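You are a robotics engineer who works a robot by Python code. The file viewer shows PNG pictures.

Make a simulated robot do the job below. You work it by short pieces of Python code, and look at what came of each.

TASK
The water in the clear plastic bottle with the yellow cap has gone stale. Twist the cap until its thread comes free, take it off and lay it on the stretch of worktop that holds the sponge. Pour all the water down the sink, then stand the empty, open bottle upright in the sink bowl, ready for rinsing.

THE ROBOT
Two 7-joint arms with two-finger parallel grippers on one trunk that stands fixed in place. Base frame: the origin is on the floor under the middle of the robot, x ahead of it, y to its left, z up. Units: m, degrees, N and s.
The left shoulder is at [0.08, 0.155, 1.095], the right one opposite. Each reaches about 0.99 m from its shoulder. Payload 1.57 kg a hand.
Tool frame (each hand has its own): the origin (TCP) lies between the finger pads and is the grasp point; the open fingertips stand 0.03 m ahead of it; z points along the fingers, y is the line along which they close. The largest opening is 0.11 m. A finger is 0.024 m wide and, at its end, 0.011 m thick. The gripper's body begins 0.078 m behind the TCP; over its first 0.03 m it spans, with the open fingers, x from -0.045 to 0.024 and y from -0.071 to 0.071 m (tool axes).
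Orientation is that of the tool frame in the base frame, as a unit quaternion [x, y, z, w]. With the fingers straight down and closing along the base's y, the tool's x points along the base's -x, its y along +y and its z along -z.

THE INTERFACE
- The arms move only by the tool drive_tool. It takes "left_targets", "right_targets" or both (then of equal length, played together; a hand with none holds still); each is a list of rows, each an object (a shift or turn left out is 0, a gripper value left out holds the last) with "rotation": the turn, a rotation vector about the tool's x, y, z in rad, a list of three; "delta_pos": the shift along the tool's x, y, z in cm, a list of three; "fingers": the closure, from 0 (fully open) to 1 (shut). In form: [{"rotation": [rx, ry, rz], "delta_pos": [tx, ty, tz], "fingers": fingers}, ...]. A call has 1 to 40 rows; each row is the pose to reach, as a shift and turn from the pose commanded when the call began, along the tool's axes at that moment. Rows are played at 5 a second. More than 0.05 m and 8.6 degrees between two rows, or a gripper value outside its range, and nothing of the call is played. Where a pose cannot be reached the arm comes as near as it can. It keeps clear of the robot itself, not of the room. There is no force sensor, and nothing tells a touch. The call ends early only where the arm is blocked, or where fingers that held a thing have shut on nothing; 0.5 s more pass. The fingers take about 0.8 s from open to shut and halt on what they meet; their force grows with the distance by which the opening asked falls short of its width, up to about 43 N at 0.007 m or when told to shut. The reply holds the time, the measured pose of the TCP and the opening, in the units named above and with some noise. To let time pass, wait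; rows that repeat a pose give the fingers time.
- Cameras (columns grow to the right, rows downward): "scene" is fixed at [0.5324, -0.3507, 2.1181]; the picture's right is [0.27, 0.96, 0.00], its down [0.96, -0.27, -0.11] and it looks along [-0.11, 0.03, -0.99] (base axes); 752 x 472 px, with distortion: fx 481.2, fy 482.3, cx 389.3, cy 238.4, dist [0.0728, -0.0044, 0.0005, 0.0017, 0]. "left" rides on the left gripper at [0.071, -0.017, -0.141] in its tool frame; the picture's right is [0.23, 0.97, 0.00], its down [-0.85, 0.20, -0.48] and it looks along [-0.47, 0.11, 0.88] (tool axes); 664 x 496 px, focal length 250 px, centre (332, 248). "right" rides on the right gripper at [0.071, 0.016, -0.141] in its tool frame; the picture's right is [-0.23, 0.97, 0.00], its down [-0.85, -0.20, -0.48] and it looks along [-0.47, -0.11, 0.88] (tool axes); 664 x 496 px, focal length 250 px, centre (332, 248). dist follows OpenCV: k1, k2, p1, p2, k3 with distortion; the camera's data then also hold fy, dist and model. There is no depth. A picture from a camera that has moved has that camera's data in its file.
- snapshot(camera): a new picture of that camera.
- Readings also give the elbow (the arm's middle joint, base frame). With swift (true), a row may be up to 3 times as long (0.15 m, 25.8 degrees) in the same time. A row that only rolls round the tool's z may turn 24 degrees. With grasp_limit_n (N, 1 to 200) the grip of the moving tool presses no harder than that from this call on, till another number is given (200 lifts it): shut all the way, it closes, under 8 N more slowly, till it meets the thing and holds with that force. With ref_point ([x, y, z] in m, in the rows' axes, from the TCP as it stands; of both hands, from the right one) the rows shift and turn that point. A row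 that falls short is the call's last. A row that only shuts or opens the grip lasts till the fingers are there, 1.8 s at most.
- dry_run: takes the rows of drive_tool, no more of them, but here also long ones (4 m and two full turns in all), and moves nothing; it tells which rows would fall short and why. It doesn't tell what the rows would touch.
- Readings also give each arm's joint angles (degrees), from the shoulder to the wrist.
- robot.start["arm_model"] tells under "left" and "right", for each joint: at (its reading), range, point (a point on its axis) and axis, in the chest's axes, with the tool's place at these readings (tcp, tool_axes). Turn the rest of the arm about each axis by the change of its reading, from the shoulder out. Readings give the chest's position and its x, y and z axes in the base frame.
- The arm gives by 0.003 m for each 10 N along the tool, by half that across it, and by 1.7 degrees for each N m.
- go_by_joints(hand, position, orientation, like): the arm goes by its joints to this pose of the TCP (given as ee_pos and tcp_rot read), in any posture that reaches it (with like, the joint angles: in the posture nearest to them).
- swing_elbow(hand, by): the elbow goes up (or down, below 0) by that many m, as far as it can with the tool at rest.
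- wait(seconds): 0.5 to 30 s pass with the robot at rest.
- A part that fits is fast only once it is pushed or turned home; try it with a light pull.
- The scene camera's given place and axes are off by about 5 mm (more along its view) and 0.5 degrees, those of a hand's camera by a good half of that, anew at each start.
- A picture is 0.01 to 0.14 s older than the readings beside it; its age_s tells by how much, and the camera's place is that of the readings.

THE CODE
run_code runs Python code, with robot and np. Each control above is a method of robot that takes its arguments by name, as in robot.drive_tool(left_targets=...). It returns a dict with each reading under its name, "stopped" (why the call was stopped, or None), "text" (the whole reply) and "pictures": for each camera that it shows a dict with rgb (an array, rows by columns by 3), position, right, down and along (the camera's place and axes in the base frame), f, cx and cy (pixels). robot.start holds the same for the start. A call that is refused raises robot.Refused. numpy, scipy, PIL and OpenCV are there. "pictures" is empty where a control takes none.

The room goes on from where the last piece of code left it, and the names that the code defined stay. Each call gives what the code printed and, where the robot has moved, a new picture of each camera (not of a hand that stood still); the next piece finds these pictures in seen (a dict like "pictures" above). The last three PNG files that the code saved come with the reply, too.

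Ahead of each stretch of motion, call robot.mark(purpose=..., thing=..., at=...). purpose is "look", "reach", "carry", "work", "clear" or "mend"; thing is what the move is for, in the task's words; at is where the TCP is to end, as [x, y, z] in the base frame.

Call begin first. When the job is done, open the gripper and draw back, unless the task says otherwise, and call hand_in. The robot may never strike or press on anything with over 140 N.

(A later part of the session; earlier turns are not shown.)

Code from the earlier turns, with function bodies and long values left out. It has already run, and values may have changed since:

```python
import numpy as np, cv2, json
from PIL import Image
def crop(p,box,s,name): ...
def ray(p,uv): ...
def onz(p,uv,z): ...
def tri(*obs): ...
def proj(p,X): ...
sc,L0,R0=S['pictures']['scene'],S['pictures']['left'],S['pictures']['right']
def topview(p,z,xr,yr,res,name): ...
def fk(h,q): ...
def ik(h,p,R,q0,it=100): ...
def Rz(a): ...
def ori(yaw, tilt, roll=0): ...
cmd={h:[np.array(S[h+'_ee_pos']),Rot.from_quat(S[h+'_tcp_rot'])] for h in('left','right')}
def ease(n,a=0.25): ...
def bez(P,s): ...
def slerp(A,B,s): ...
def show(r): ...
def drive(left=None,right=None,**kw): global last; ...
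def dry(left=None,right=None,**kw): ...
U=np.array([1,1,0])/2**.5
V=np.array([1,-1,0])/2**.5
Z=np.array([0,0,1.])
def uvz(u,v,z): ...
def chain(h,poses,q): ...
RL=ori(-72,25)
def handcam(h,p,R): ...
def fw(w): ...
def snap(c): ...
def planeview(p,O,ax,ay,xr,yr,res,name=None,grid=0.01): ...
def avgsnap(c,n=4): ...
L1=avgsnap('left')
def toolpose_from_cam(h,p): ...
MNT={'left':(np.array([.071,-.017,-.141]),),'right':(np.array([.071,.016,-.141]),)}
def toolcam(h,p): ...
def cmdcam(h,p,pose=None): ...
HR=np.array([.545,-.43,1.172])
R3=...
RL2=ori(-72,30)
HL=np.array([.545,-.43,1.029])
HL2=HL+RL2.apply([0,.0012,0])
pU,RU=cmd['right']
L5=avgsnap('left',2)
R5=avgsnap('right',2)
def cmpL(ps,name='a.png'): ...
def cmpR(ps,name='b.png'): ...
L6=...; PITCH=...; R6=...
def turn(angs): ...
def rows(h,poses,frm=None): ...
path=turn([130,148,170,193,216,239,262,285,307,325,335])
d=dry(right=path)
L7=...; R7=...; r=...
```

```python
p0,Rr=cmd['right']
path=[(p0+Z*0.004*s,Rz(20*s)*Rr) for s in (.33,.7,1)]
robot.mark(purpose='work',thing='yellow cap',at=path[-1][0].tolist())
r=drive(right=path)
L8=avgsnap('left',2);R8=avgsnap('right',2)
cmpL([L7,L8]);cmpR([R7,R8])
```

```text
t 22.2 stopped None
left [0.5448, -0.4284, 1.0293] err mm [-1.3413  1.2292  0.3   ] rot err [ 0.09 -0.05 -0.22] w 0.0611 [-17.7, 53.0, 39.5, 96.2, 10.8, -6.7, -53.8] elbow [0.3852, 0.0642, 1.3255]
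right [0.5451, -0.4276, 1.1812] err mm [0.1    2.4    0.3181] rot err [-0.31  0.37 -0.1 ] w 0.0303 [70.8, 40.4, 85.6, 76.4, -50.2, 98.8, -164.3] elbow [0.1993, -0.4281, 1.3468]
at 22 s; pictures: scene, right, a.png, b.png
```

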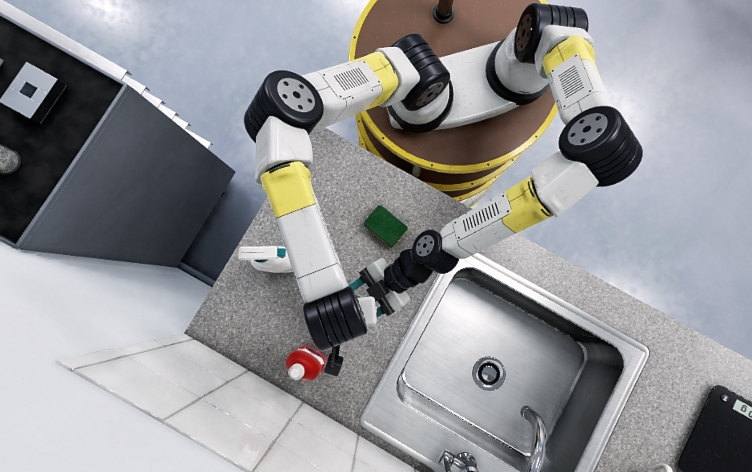

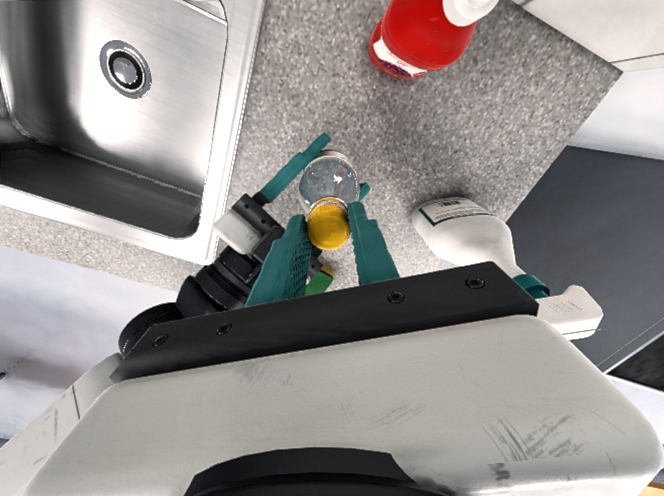

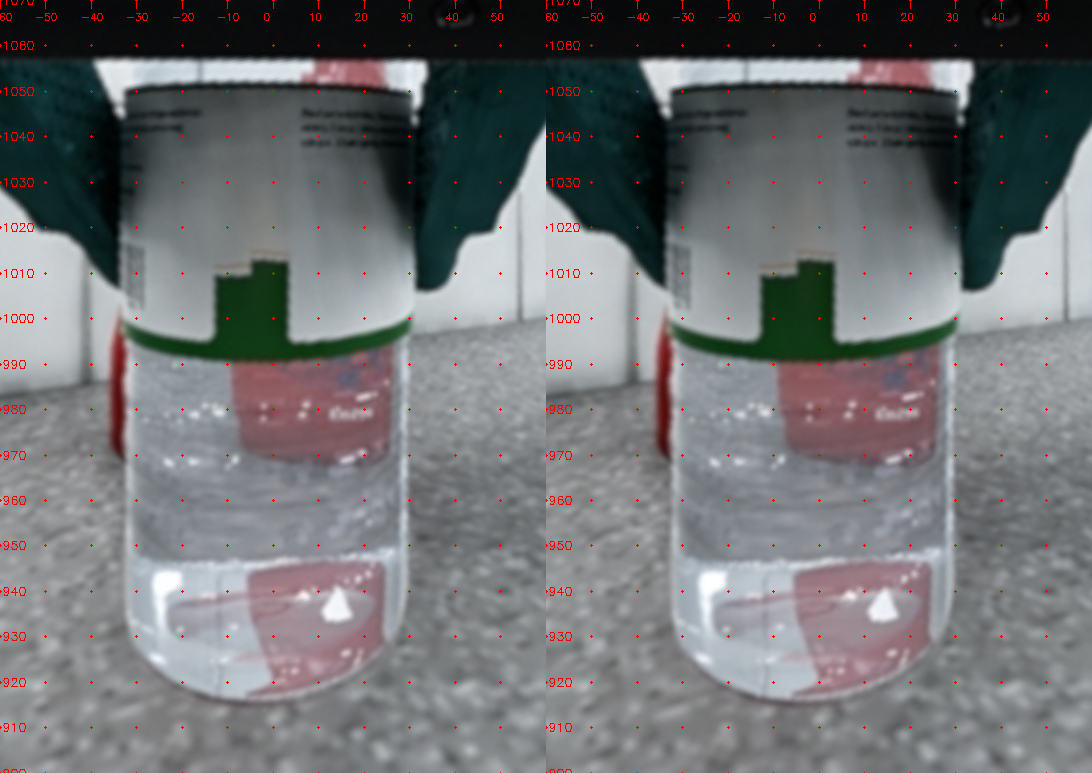

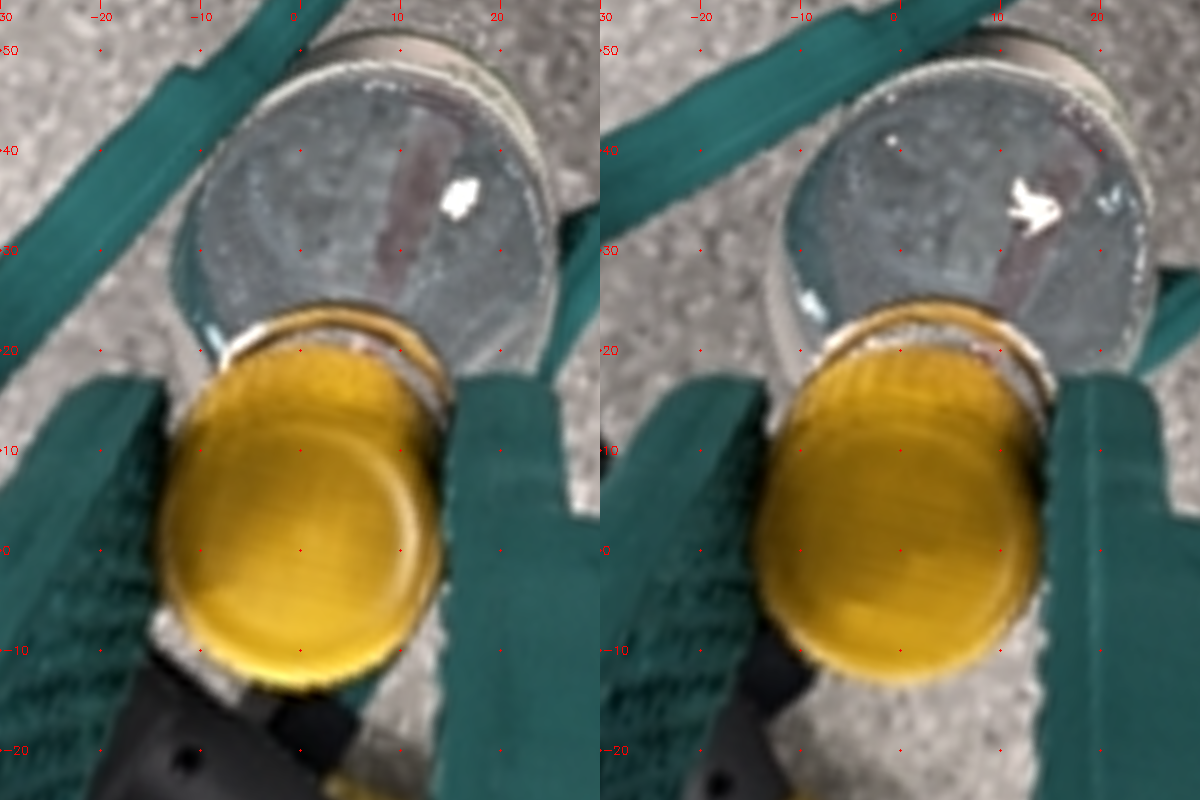

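```python
def fixcam(h,p):
    # reported camera pose, corrected by the mount offset found from the fingers
    m=MNT[h]; M=np.stack([p['right'],p['down'],p['along']],1)@np.stack([m['right'],m['down'],m['along']],1).T
    nom=np.array([.071,-.017 if h=='left' else .016,-.141]); d=dict(p); d['position']=p['position']+M@(m['position']-nom); return d
cams=dict(sc=sc,L0=fixcam('left',L0),R8=fixcam('right',R8),R7=fixcam('right',R7),R6=fixcam('right',R6),L1=fixcam('left',L1))
def multi(z,ur,vr,res,names,name,grid=.05,cols=2):
    ims=[planeview(cams[n],[0,0,z],U,V,ur,vr,res,grid=grid) for n in names]
    Image.fromarray(np.vstack([np.hstack(ims[i:i+cols]) for i in range(0,len(ims),cols)])).save(name)
multi(0.91,(.15,.8),(.38,.98),.001,['sc','R7','R6','L0'],'a.png')
multi(0.74,(.15,.8),(.38,.98),.001,['sc','R7','R6','L0'],'b.png')
obs=[(sc,(488.3,372.6)),(cams['L0'],(270.7,251)),(cams['R8'],(125.5,69)),(cams['R7'],(139,148)),(cams['R6'],(524,7))]
X,e=tri(*obs);print(X,e,X@U,X@V)
X,e=tri(*obs[1:]);print(X,e,X@U,X@V)
crop(L1,(440,0,664,496),2,'c.png')
```

```text
[ 0.8216 -0.1352  0.7399] [0.0111, 0.0073, 0.0058, 0.0053, 0.0011] 0.4854008194029348 0.6765600551658572
[ 0.8263 -0.1296  0.7324] [0.0046, 0.0038, 0.0036, 0.0031] 0.4926773249794257 0.6759571449923474
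at 22 s; pictures: a.png, b.png, c.png
```

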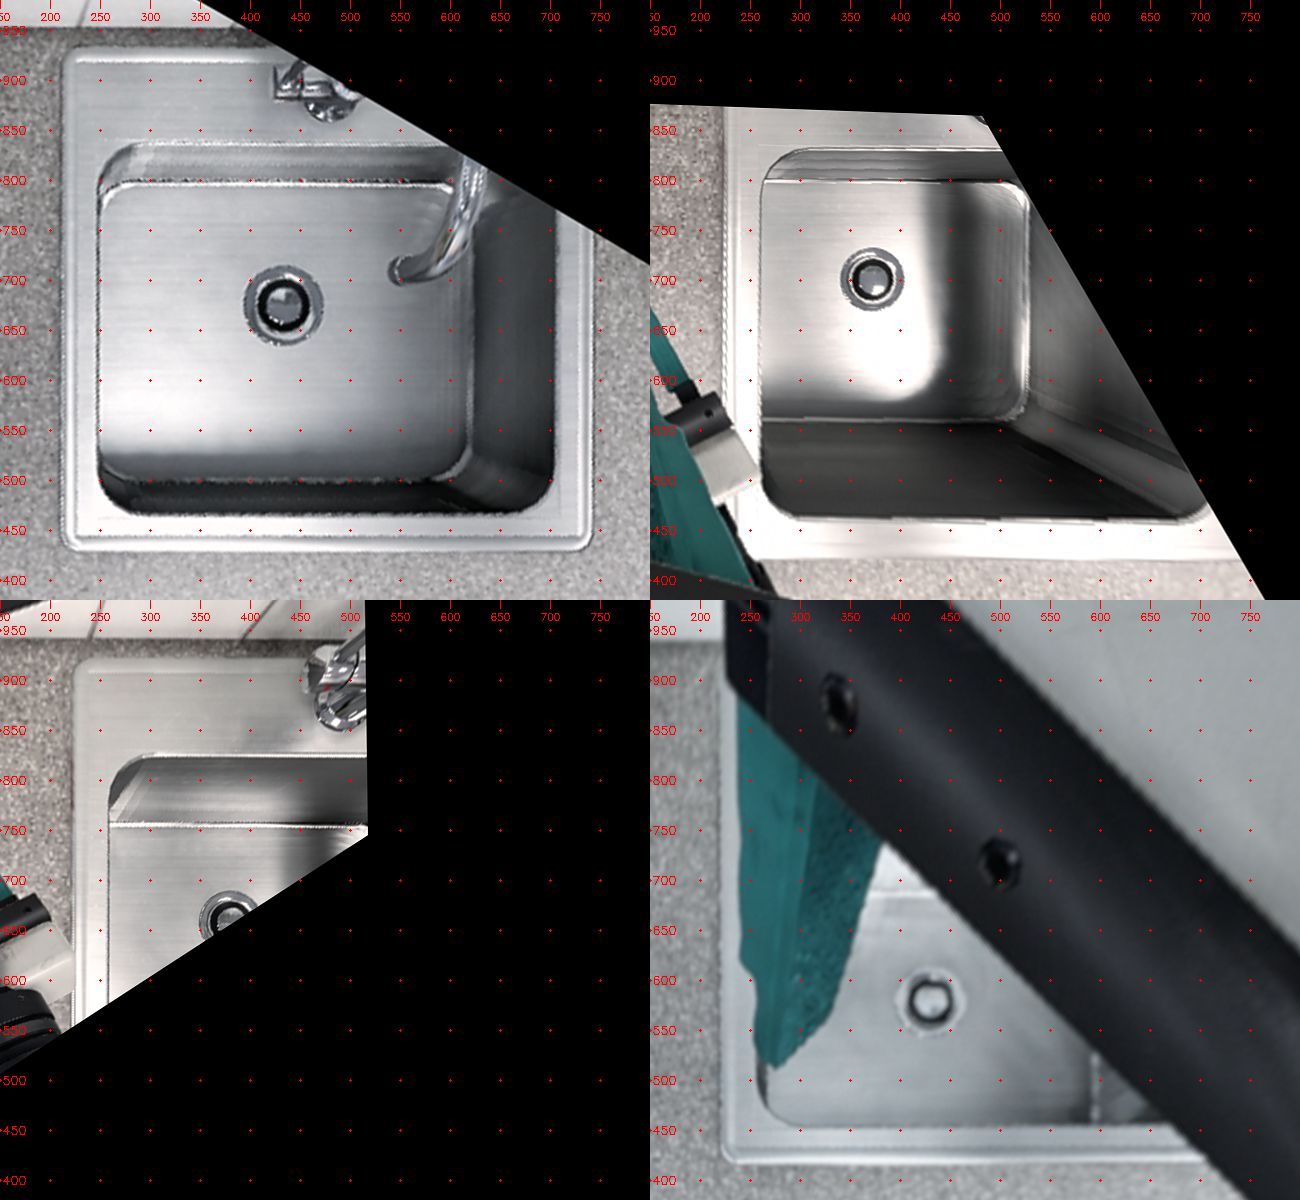

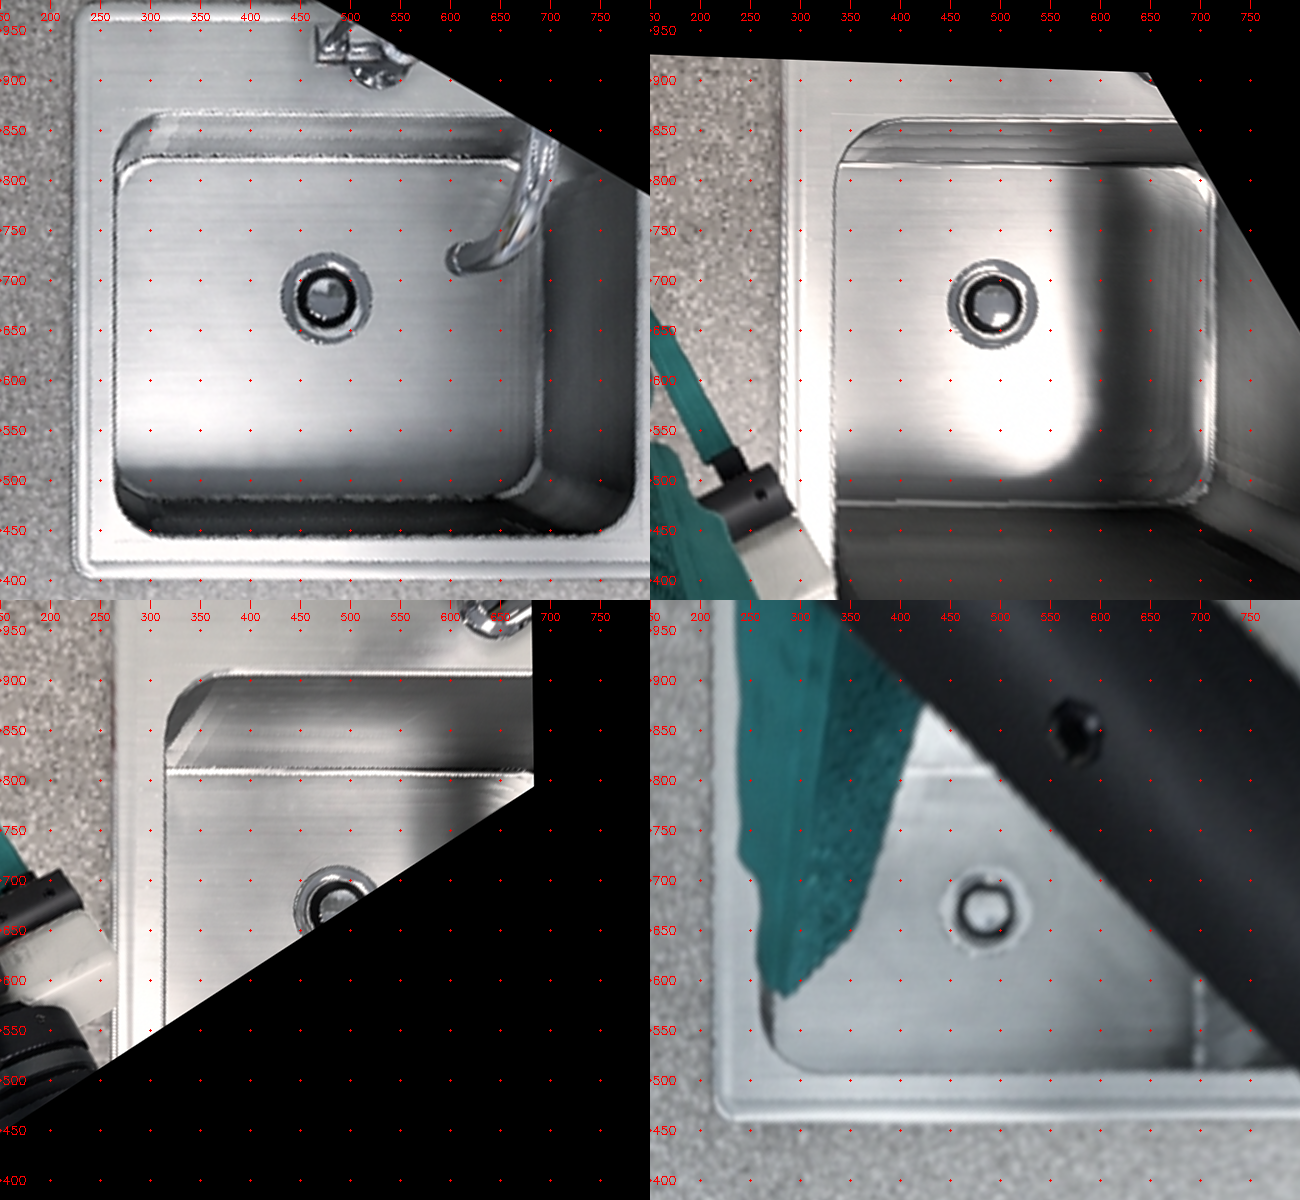

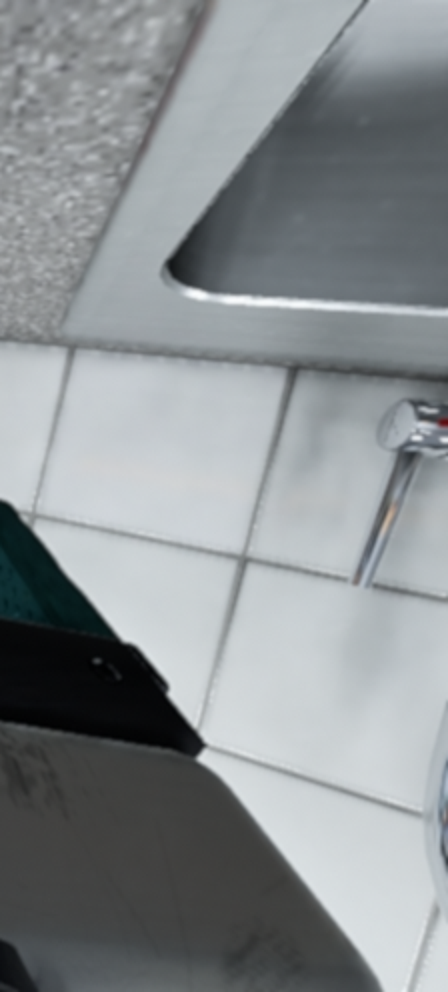

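```python
pr,Rr=cmd['right']; pl,Rl=cmd['left']
CAPP=np.array([.50,-.42,.9395])
PS=uvz(.35,.69,1.025); RS=ori(-62,30)
up=pr+Z*0.028
Rp_=[(pr+Z*d,Rr) for d in(.006,.016,.024,.028)]
mid=np.array([.52,-.425,up[2]])
Rp_+=[(up+(mid-up)*s,Rz(-4*s)*Rr) for s in (.1,.35,.65,1)]
Rp_+=[(bez([mid,[.50,-.42,1.16],[.50,-.42,1.05],CAPP],s),Rz(-4-8*s)*Rr) for s in ease(13,.35)]
Lp_=[(pl,Rl)]*3+[(bez([pl,(pl+PS)/2+Z*.025,PS],s),slerp(Rl,RS,s)) for s in ease(11,.35)]
Lp_+=[Lp_[-1]]*(len(Rp_)-len(Lp_))
def boxpts(lo,hi,n=4): return np.stack(np.meshgrid(*[np.linspace(a,b,max(2,int((b-a)/.012)+1)) for a,b in zip(lo,hi)]),-1).reshape(-1,3)
def handpts(h,w):
    s=-1 if h=='left' else 1
    return np.vstack([boxpts((-.012,w/2,-.078),(.012,w/2+.018,.03)),boxpts((-.012,-w/2-.018,-.078),(.012,-w/2,.03)),boxpts((-.024,-.066,-.135),(.024,.066,-.078)),boxpts((-.047,-.016,-.145),(-.02,.016,-.10)),boxpts((-.04,-.04,-.20),(.04,.04,-.135)),boxpts((-.048,-.048,-.29),(.048,.048,-.20)),boxpts((.055,s*.02-.02,-.18),(.10,s*.02+.02,-.13))])
bax=RL2.inv().apply(Z); bx=np.cross([0,1,0],bax)
BOT=np.array([bax*h+r*(np.cos(a)*bx+np.sin(a)*np.array([0,1,0])) for h,r in[(-.095,.03),(-.06,.032),(-.03,.032),(0,.032),(.04,.031),(.07,.023),(.1,.016),(.12,.014)] for a in np.linspace(0,6.28,12)])
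LP=np.vstack([handpts('left',.061),BOT]); RP=handpts('right',.03)
from scipy.spatial import cKDTree
print([round(cKDTree(a[0]+a[1].apply(LP)).query(b[0]+b[1].apply(RP))[0].min(),3) for a,b in zip(Lp_,Rp_)])
obst=np.array([[.395,-.525,1.18],[.395,-.53,1.13],[.395,-.54,.95],[.635,-.575,1.11],[.60,-.59,1.03],[.62,-.555,1.03],[.425,-.315,.94]])
print([round(cKDTree(b[0]+b[1].apply(RP)).query(obst)[0].min(),3) for b in Rp_])
d=dry(left=Lp_,right=Rp_); print(d.keys())
q=chain('right',[Rp_[7],Rp_[13],Rp_[-1]],last['right_joint angles'])
print('spray nozzle',tri((cams['R7'],(554,285)),(cams['R6'],(118,309))),tri((cams['R7'],(563,281)),(sc,(281,253))))
```

```text
[np.float64(0.008), np.float64(0.018), np.float64(0.026), np.float64(0.029), np.float64(0.027), np.float64(0.025), np.float64(0.049), np.float64(0.089), np.float64(0.125), np.float64(0.155), np.float64(0.181), np.float64(0.199), np.float64(0.209), np.float64(0.207), np.float64(0.192), np.float64(0.182), np.float64(0.179), np.float64(0.179), np.float64(0.178), np.float64(0.178), np.float64(0.178)]
[np.float64(0.146), np.float64(0.147), np.float64(0.147), np.float64(0.147), np.float64(0.145), np.float64(0.14), np.float64(0.134), np.float64(0.127), np.float64(0.126), np.float64(0.125), np.float64(0.123), np.float64(0.111), np.float64(0.094), np.float64(0.082), np.float64(0.08), np.float64(0.079), np.float64(0.082), np.float64(0.084), np.float64(0.089), np.float64(0.086), np.float64(0.084)]
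every row is in reach
dict_keys(['stopped', 'text', 'every row is in reach', 'pictures'])
right [ 0.52   -0.425   1.2089] [  75.   37.   88.   77.  -47.  100. -162.] 0.0 elbow [ 0.1809 -0.4206  1.3655] wrist [ 0.5199 -0.425   1.4519]
right [ 0.5035 -0.4209  1.1138] [  82.   40.   87.   93.  -49.   87. -154.] 0.0 elbow [ 0.1544 -0.4442  1.3493] wrist [ 0.5034 -0.4209  1.3568]
right [ 0.5    -0.42    0.9395] [  80.   50.   74.  107.  -63.   70. -141.] 0.0 elbow [ 0.1722 -0.4846  1.2867] wrist [ 0.4999 -0.42    1.1825]
spray nozzle (array([ 0.3989, -0.5234,  1.165 ]), [0.0009, 0.0009]) (array([ 0.4007, -0.5326,  1.1683]), [0.0035, 0.0035])
at 22 s; pictures: scene
```

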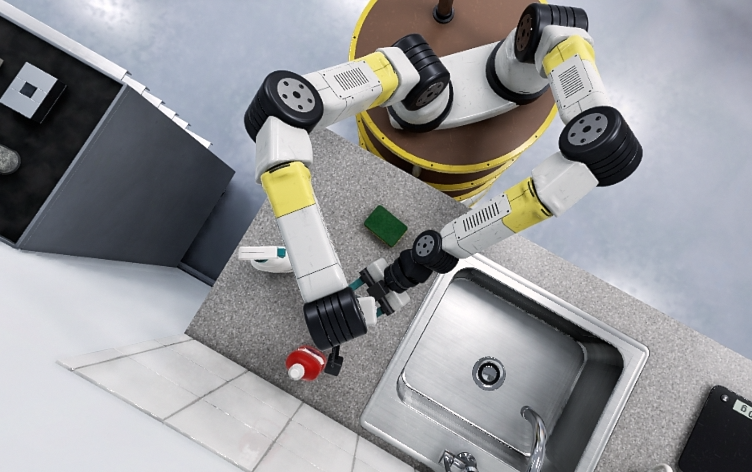

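```python
CAPP=np.array([.525,-.372,.939])
Rp_=[(pr+Z*d,Rr) for d in(.006,.015,.023,.028,.030,.030)]
up=Rp_[-1][0]
Rp_+=[(bez([up,[.535,-.40,1.19],[.525,-.372,1.14],[.525,-.372,.98],CAPP],s),Rz(-12*s)*Rr) for s in ease(14,.3)]
Lp_=Lp_[:len(Rp_)]
print([round(float(cKDTree(a[0]+a[1].apply(LP)).query(b[0]+b[1].apply(RP))[0].min()),3) for a,b in zip(Lp_,Rp_)])
print([round(float(cKDTree(b[0]+b[1].apply(RP)).query(obst)[0].min()),3) for b in Rp_])
q=chain('right',[Rp_[7],Rp_[13],Rp_[-1]],last['right_joint angles'])
d=dry(left=Lp_,right=Rp_)
if 'every row' in d['text']:
    robot.mark(purpose='carry',thing='yellow cap',at=CAPP.tolist())
    r=drive(left=Lp_,right=Rp_)
    R9=avgsnap('right',2); L9=avgsnap('left',2); cmpR([R8,R9])
```

```text
[0.008, 0.017, 0.025, 0.029, 0.029, 0.026, 0.039, 0.069, 0.102, 0.128, 0.142, 0.154, 0.159, 0.142, 0.129, 0.126, 0.126, 0.125, 0.126, 0.126]
[0.146, 0.147, 0.147, 0.147, 0.147, 0.147, 0.148, 0.148, 0.149, 0.146, 0.137, 0.129, 0.126, 0.128, 0.118, 0.104, 0.102, 0.102, 0.102, 0.102]
right [ 0.5431 -0.4242  1.2064] [  69.   40.   86.   72.  -50.  102. -165.] 0.0 elbow [ 0.2061 -0.4204  1.3551] wrist [ 0.543  -0.4242  1.4494]
right [ 0.527  -0.3777  1.0674] [  75.   43.   83.   98.  -52.   82. -146.] 0.0 elbow [ 0.1848 -0.4464  1.3359] wrist [ 0.527  -0.3777  1.3104]
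right [ 0.525 -0.372  0.939] [  73.   50.   72.  107.  -62.   69. -135.] 0.0 elbow [ 0.207  -0.4717  1.2887] wrist [ 0.5249 -0.372   1.182 ]
every row is in reach
t 26.4 stopped None
left [0.7346, -0.2387, 1.0267] err mm [-0.7911  1.7163  1.7   ] rot err [ 0.21  0.03 -0.21] w 0.0611 [6.5, 56.8, 45.6, 86.6, 3.0, 7.1, -58.4] elbow [0.4234, 0.197, 1.2835]
right [0.5247, -0.369, 0.9403] err mm [-0.3  3.   1.3] rot err [-0.18  0.27  0.21] w 0.0303 [73.0, 49.8, 73.3, 108.2, -62.7, 69.5, -133.6] elbow [0.2078, -0.4746, 1.2936]
at 26 s; pictures: scene, right, left, b.png
```

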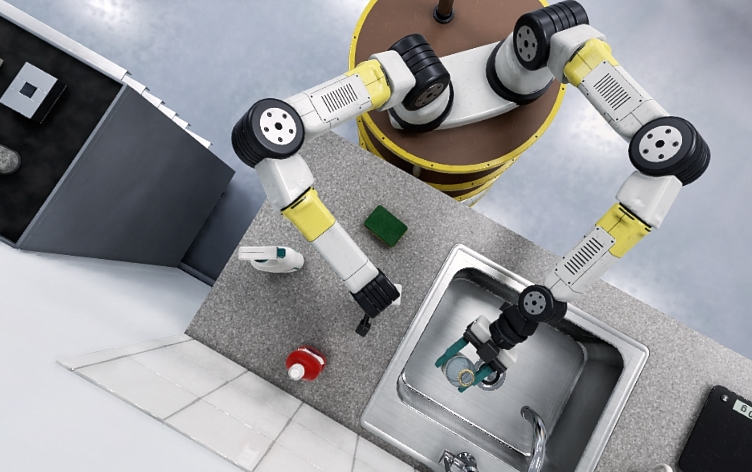

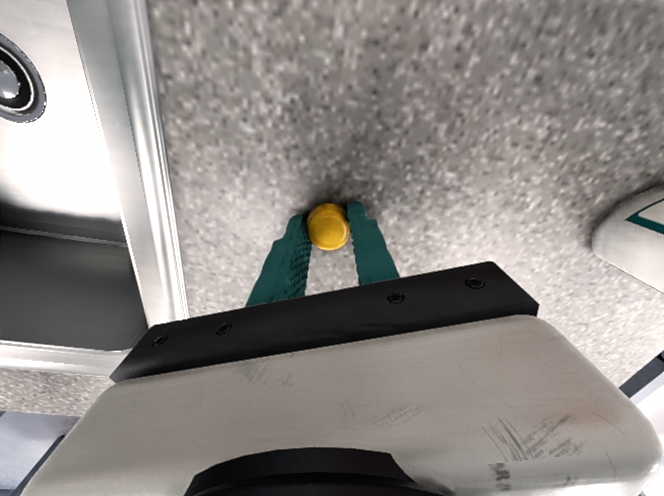

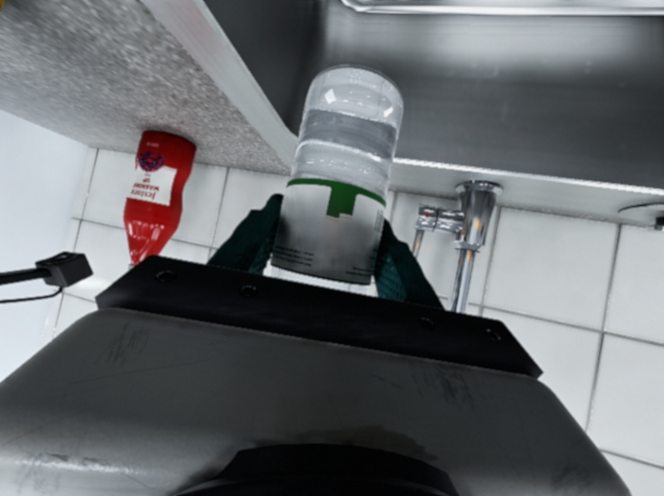

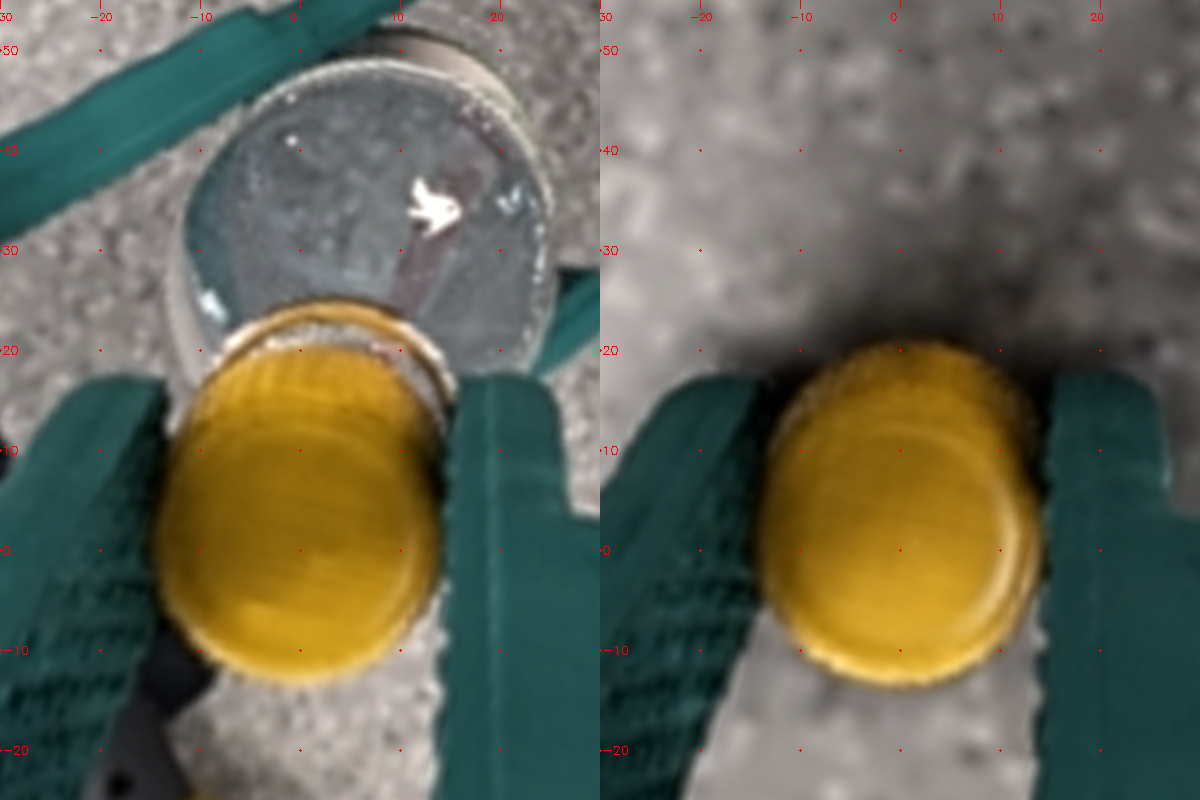

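```python
def rect(p,O,ax,ay,xr,yr,res):
    xs=np.arange(xr[0],xr[1],res); ys=np.arange(yr[1],yr[0],-res); X,Y=np.meshgrid(xs,ys)
    P=np.array(O)+X.ravel()[:,None]*np.array(ax)+Y.ravel()[:,None]*np.array(ay)
    uv=proj(p,P).astype(np.float32).reshape(X.shape+(2,))
    g=cv2.remap(cv2.cvtColor(p['rgb'],cv2.COLOR_RGB2GRAY),uv[...,0],uv[...,1],cv2.INTER_CUBIC).astype(np.float32)
    return cv2.GaussianBlur(g,(0,0),1)-cv2.GaussianBlur(g,(0,0),5)
c9=fixcam('right',R9); c3=fixcam('right',R3)
for z in np.arange(.896,.921,.003):
    a=rect(c9,[0,0,z],U,V,(.0,.19),(.72,.80),.001); b=rect(c3,[0,0,z],U,V,(-.015,.205),(.705,.815),.001)
    m=cv2.matchTemplate(b,a,cv2.TM_CCOEFF_NORMED); print(round(z,3),m.max().round(3),np.unravel_index(m.argmax(),m.shape))
def cmpL(ps,name='a.png'): Image.fromarray(np.hstack([planeview(cmdcam('left',p,(HL2,RL2)),[HR[0],HR[1],0],-RL.apply([0,1,0]),[0,0,1],(-.06,.06),(.90,1.07),0.00022) for p in ps])).save(name)
cmpL([L8,L9])
```

```text
0.896 0.195 (np.int64(18), np.int64(19))
0.899 0.243 (np.int64(17), np.int64(18))
0.902 0.285 (np.int64(16), np.int64(17))
0.905 0.322 (np.int64(15), np.int64(17))
0.908 0.335 (np.int64(15), np.int64(16))
0.911 0.347 (np.int64(14), np.int64(16))
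0.914 0.313 (np.int64(13), np.int64(15))
0.917 0.273 (np.int64(12), np.int64(15))
0.92 0.214 (np.int64(11), np.int64(14))
at 26 s; pictures: a.png
```

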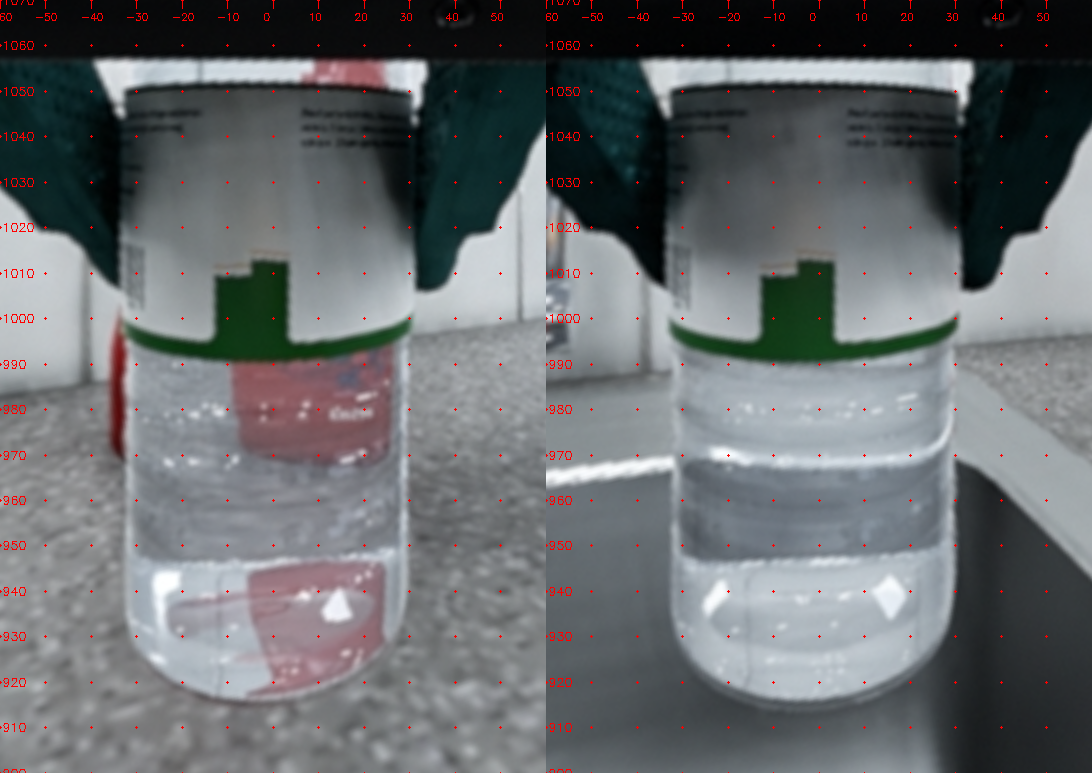

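```python
pr,Rr=cmd['right']
REST=np.array([.49,-.37,1.19])
path=[(pr,Rr,fw(.058))]+[(bez([pr,pr+Z*.13,REST],s),Rz(-22*s*s)*Rr,fw(.058)) for s in ease(8,.3)]
d=dry(right=path)
if 'every row' in d['text']:
    robot.mark(purpose='clear',thing='yellow cap',at=REST.tolist())
    r=drive(right=path)
from scipy.interpolate import PchipInterpolator as PC
# pour pose as a function of the roll
KN=np.array([[0,.35,.69,1.025,-62,30],[35,.378,.693,.975,-62,29],[70,.392,.697,.942,-62,26],[100,.395,.70,.935,-62,22],[130,.402,.703,.952,-62,16],[155,.415,.705,.975,-62,11]])
PF=PC(KN[:,0],KN[:,1:])
def pour(a):
    u,v,z,y,t=PF(a); return uvz(u,v,z),ori(y,t,-a)
def clear_sink(P):
    u,v,z=P@U,P@V,P[:,2]
    dx=np.abs(u-.485)-(.227-.05); dy=np.abs(v-.644)-(.184-.05)
    ins=.05-(np.hypot(np.maximum(dx,0),np.maximum(dy,0))+np.minimum(np.maximum(dx,dy),0))
    dz=z-.915
    return np.where(ins>0,np.hypot(ins,np.maximum(dz,0)),dz).min()
TAP=np.array([uvz(.487,.693,z) for z in np.arange(1.10,1.22,.01)]+[uvz(.487,.875,z) for z in np.arange(.92,1.22,.01)]+[uvz(.43,.875,z) for z in np.arange(.94,1.06,.01)])
for a in range(0,160,11):
    p,R=pour(a); b=R.apply(bax); m=p+.118*b; P=p+R.apply(LP)
    print(a,'tilt',round(np.degrees(np.arccos(b[2]))),'mouth',np.array([m@U,m@V,m[2]]).round(3),'dir',np.array([b@U,b@V]).round(2),'sink',clear_sink(P).round(3),'tap',cKDTree(P).query(TAP)[0].min().round(3))
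chain('left',[pour(a) for a in(35,70,100,130,155)],last['left_joint angles'])
dry(left=[pour(a) for a in np.arange(5,156,5)]);
```

```text
every row is in reach
t 29.3 stopped None
left [0.7347, -0.2387, 1.0266] err mm [-0.6911  1.7163  1.6   ] rot err [ 0.21  0.03 -0.21] w 0.0611 [6.4, 56.8, 45.5, 86.5, 3.0, 7.1, -58.3] elbow [0.4234, 0.197, 1.2835]
right [0.4883, -0.3674, 1.1898] err mm [-1.7  2.6 -0.2] rot err [-0.04 -0.11 -0.05] w 0.0585 [84.4, 28.9, 91.4, 92.5, -38.1, 89.5, -127.9] elbow [0.1364, -0.3898, 1.4034]
0 tilt 0 mouth [0.35  0.69  1.143] dir [0. 0.] sink 0.064 tap 0.07
11 tilt 10 mouth [0.379 0.695 1.124] dir [0.16 0.04] sink 0.058 tap 0.074
22 tilt 19 mouth [0.408 0.699 1.103] dir [0.32 0.06] sink 0.054 tap 0.066
33 tilt 29 mouth [0.433 0.7   1.081] dir [0.48 0.06] sink 0.048 tap 0.047
44 tilt 38 mouth [0.455 0.699 1.057] dir [0.62 0.04] sink 0.043 tap 0.051
55 tilt 48 mouth [0.475 0.696 1.032] dir [0.74 0.  ] sink 0.039 tap 0.06
66 tilt 57 mouth [0.491 0.691 1.007] dir [ 0.84 -0.05] sink 0.038 tap 0.08
77 tilt 67 mouth [0.501 0.685 0.985] dir [ 0.91 -0.11] sink 0.038 tap 0.101
88 tilt 77 mouth [0.507 0.678 0.963] dir [ 0.96 -0.17] sink 0.039 tap 0.096
99 tilt 86 mouth [0.509 0.671 0.942] dir [ 0.97 -0.24] sink 0.039 tap 0.094
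110 tilt 96 mouth [0.508 0.665 0.925] dir [ 0.95 -0.31] sink 0.042 tap 0.095
121 tilt 106 mouth [0.504 0.659 0.913] dir [ 0.89 -0.37] sink 0.042 tap 0.093
132 tilt 115 mouth [0.497 0.653 0.903] dir [ 0.8  -0.42] sink 0.038 tap 0.084
143 tilt 124 mouth [0.489 0.649 0.897] dir [ 0.69 -0.47] sink 0.038 tap 0.076
154 tilt 132 mouth [0.479 0.646 0.895] dir [ 0.55 -0.5 ] sink 0.042 tap 0.072
left [ 0.7573 -0.2227  0.975 ] [  8.  64.  45.  82.  17.   7. -43.] 0.0 elbow [0.4454 0.2044 1.2344] wrist [ 0.6575 -0.0351  1.0928]
left [ 0.77   -0.2157  0.942 ] [ 11.  71.  48.  80.  31.   6. -29.] 0.0 elbow [0.4573 0.218  1.1908] wrist [ 0.6675 -0.0229  1.0485]
left [ 0.7743 -0.2157  0.935 ] [ 14.  76.  53.  80.  43.   5. -17.] 0.0 elbow [0.4616 0.2325 1.1583] wrist [ 0.6685 -0.0168  1.026 ]
left [ 0.7814 -0.2128  0.952 ] [17. 79. 59. 80. 55.  6. -4.] 0.0 elbow [0.4614 0.2489 1.1327] wrist [ 0.6717 -0.0066  1.019 ]
left [ 0.792  -0.2051  0.975 ] [18. 79. 59. 78. 66. 11. 11.] 0.0 elbow [0.4602 0.2538 1.1332] wrist [0.68   0.0055 1.0214]
every row is in reach
at 29 s; pictures: scene, right
```

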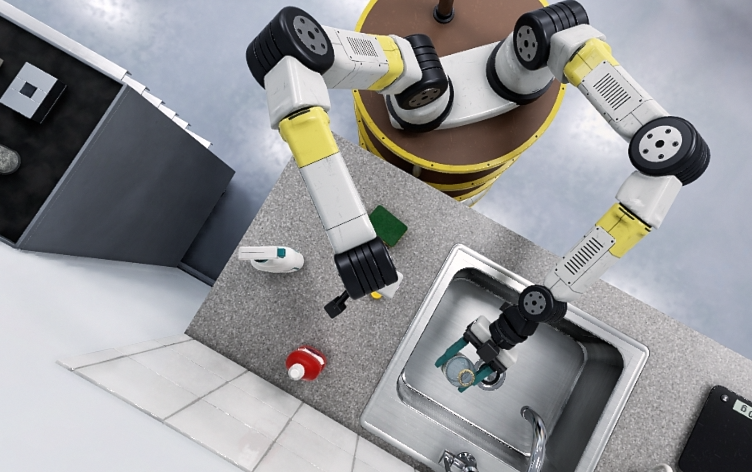

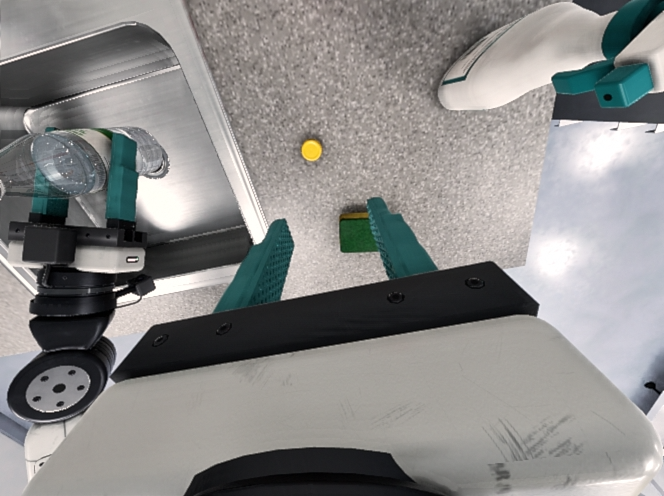

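```python
KN[1]=[35,.374,.690,.968,-62,29]; PF=PC(KN[:,0],KN[:,1:])
angs=[2,6,12,19,27,35,43,51,59,66,72,77,81,84,87,90,92.5,95,97.5,100,102,104,105]
path=[pour(a) for a in angs]
robot.mark(purpose='work',thing='water in the clear plastic bottle',at=path[-1][0].tolist())
r=drive(left=path)
P=r['pictures']; print(P.keys())
Sx=P['scene'] if 'scene' in P else snap('scene'); Rx=snap('right')
crop(Sx,(390,270,590,440),5,'a.png'); crop(Rx,(0,40,260,300),4,'b.png')
```

```text
t 34.4 stopped None
left [0.7746, -0.2135, 0.9379] err mm [-0.5914  1.9764  2.1313] rot err [-0.06  0.1   0.16] w 0.0611 [15.7, 75.7, 54.6, 81.6, 49.7, 4.8, -19.6] elbow [0.4615, 0.2405, 1.1554]
right [0.49, -0.3692, 1.1892] err mm [ 0.   0.8 -0.8] rot err [ 0.06 -0.15  0.1 ] w 0.0585 [84.6, 28.9, 91.5, 92.4, -38.0, 89.6, -128.1] elbow [0.1361, -0.3922, 1.4045]
dict_keys([])
at 36 s; pictures: scene, left, a.png, b.png
```

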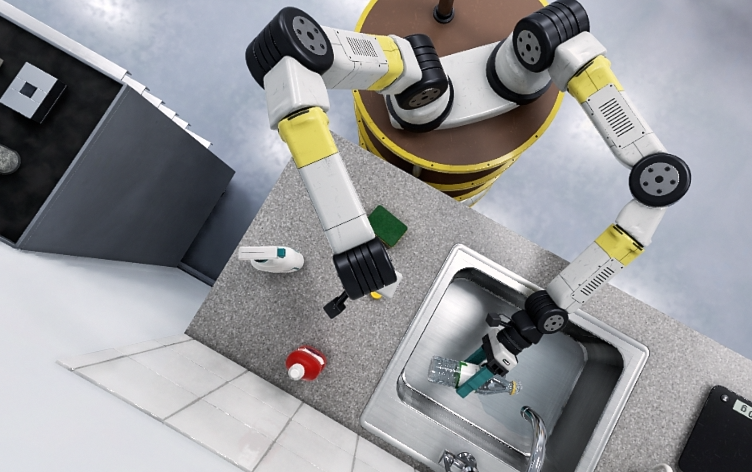

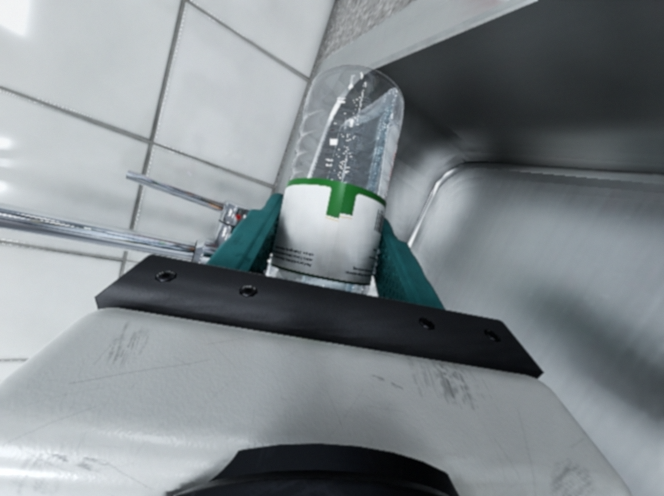

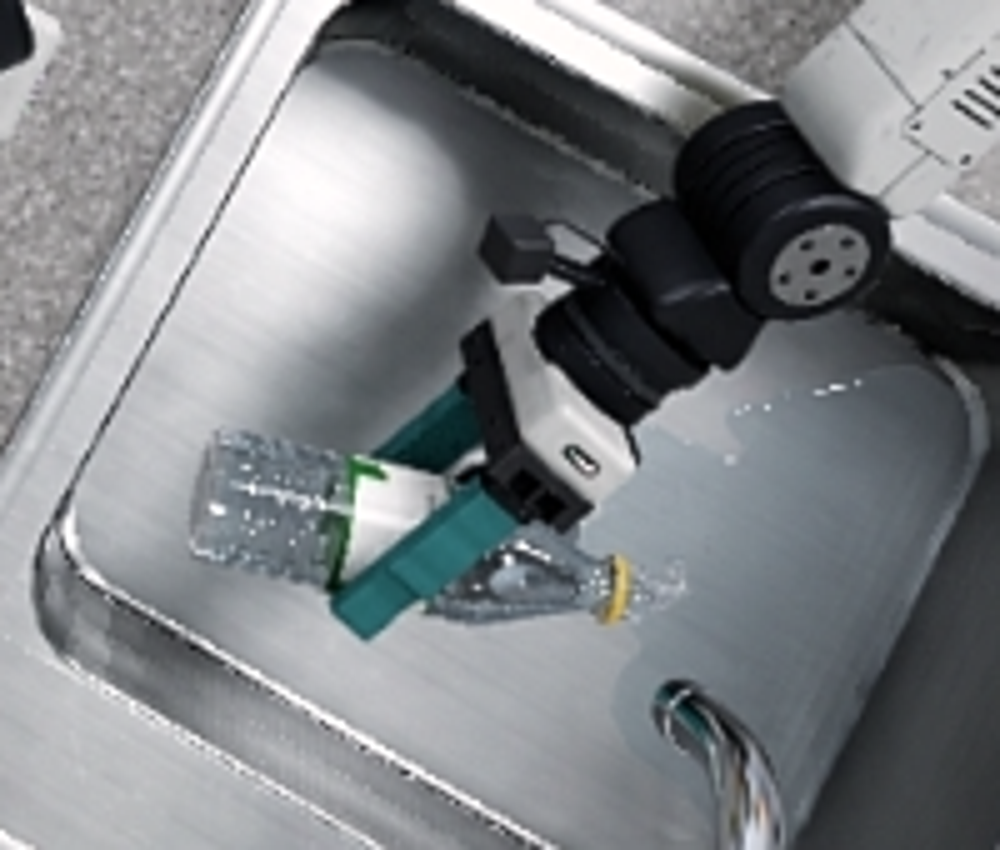

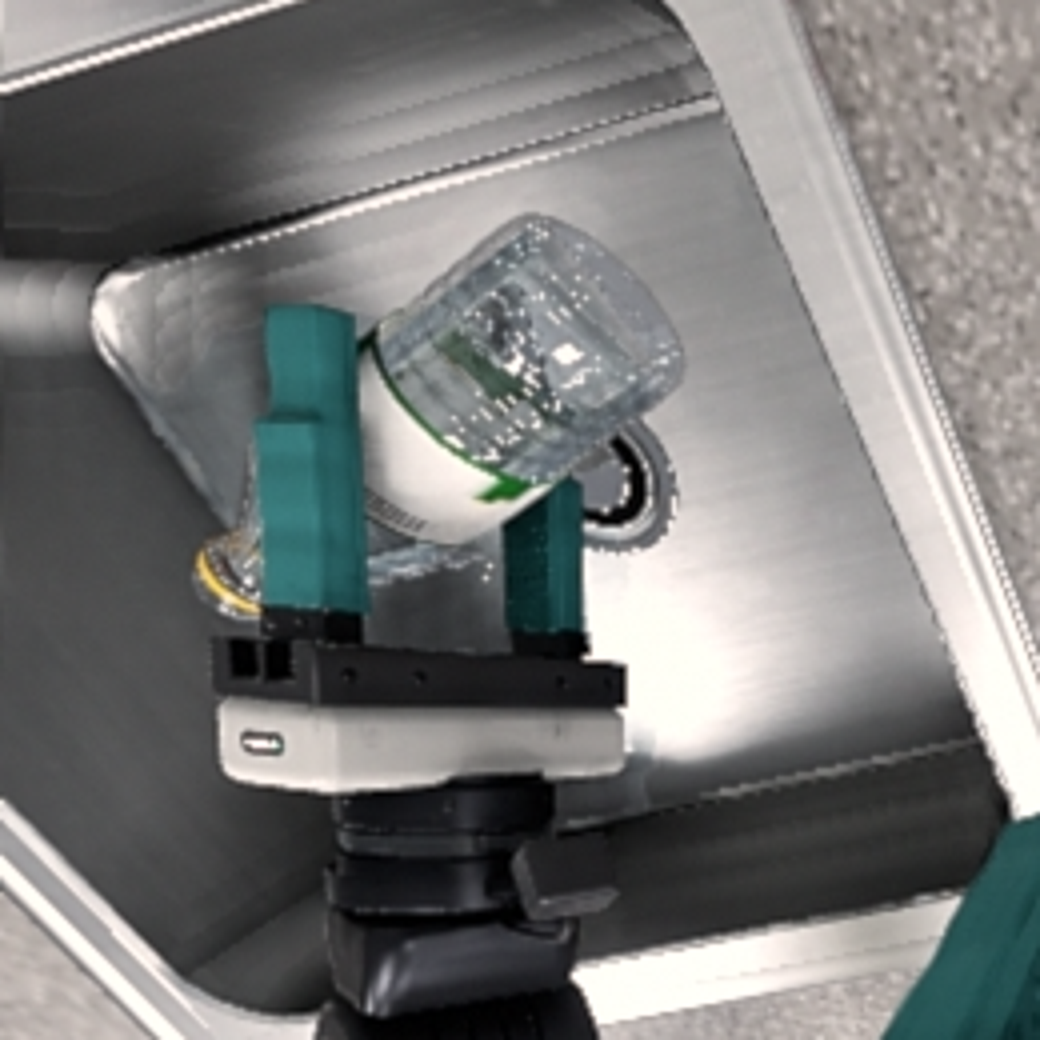

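```python
angs=[106.5,108.5,110.5,112.5,114.5,116.5,118.5,121,123.5,126,129,132,135.5,139,143,147,151,154,155]
path=[pour(a) for a in angs]
robot.mark(purpose='work',thing='water in the clear plastic bottle',at=path[-1][0].tolist())
r=drive(left=path)
r=robot.wait(seconds=2.0)
Sx=snap('scene'); Rx=snap('right'); Lx=snap('left')
crop(Sx,(390,270,590,440),5,'a.png'); crop(Rx,(0,40,260,300),4,'b.png')
```

```text
t 41.0 stopped None
left [0.7913, -0.2038, 0.9767] err mm [-0.6596  1.261   1.7   ] rot err [ 0.02 -0.05  0.3 ] w 0.0605 [19.0, 78.4, 58.9, 80.1, 69.7, 11.0, 6.4] elbow [0.4571, 0.2562, 1.1385]
right [0.4899, -0.3691, 1.1893] err mm [-0.1  0.9 -0.7] rot err [ 0.06 -0.15  0.1 ] w 0.0585 [84.5, 29.0, 91.4, 92.4, -38.1, 89.6, -128.1] elbow [0.1361, -0.3922, 1.4045]
at 43 s; pictures: scene, left, a.png, b.png
```

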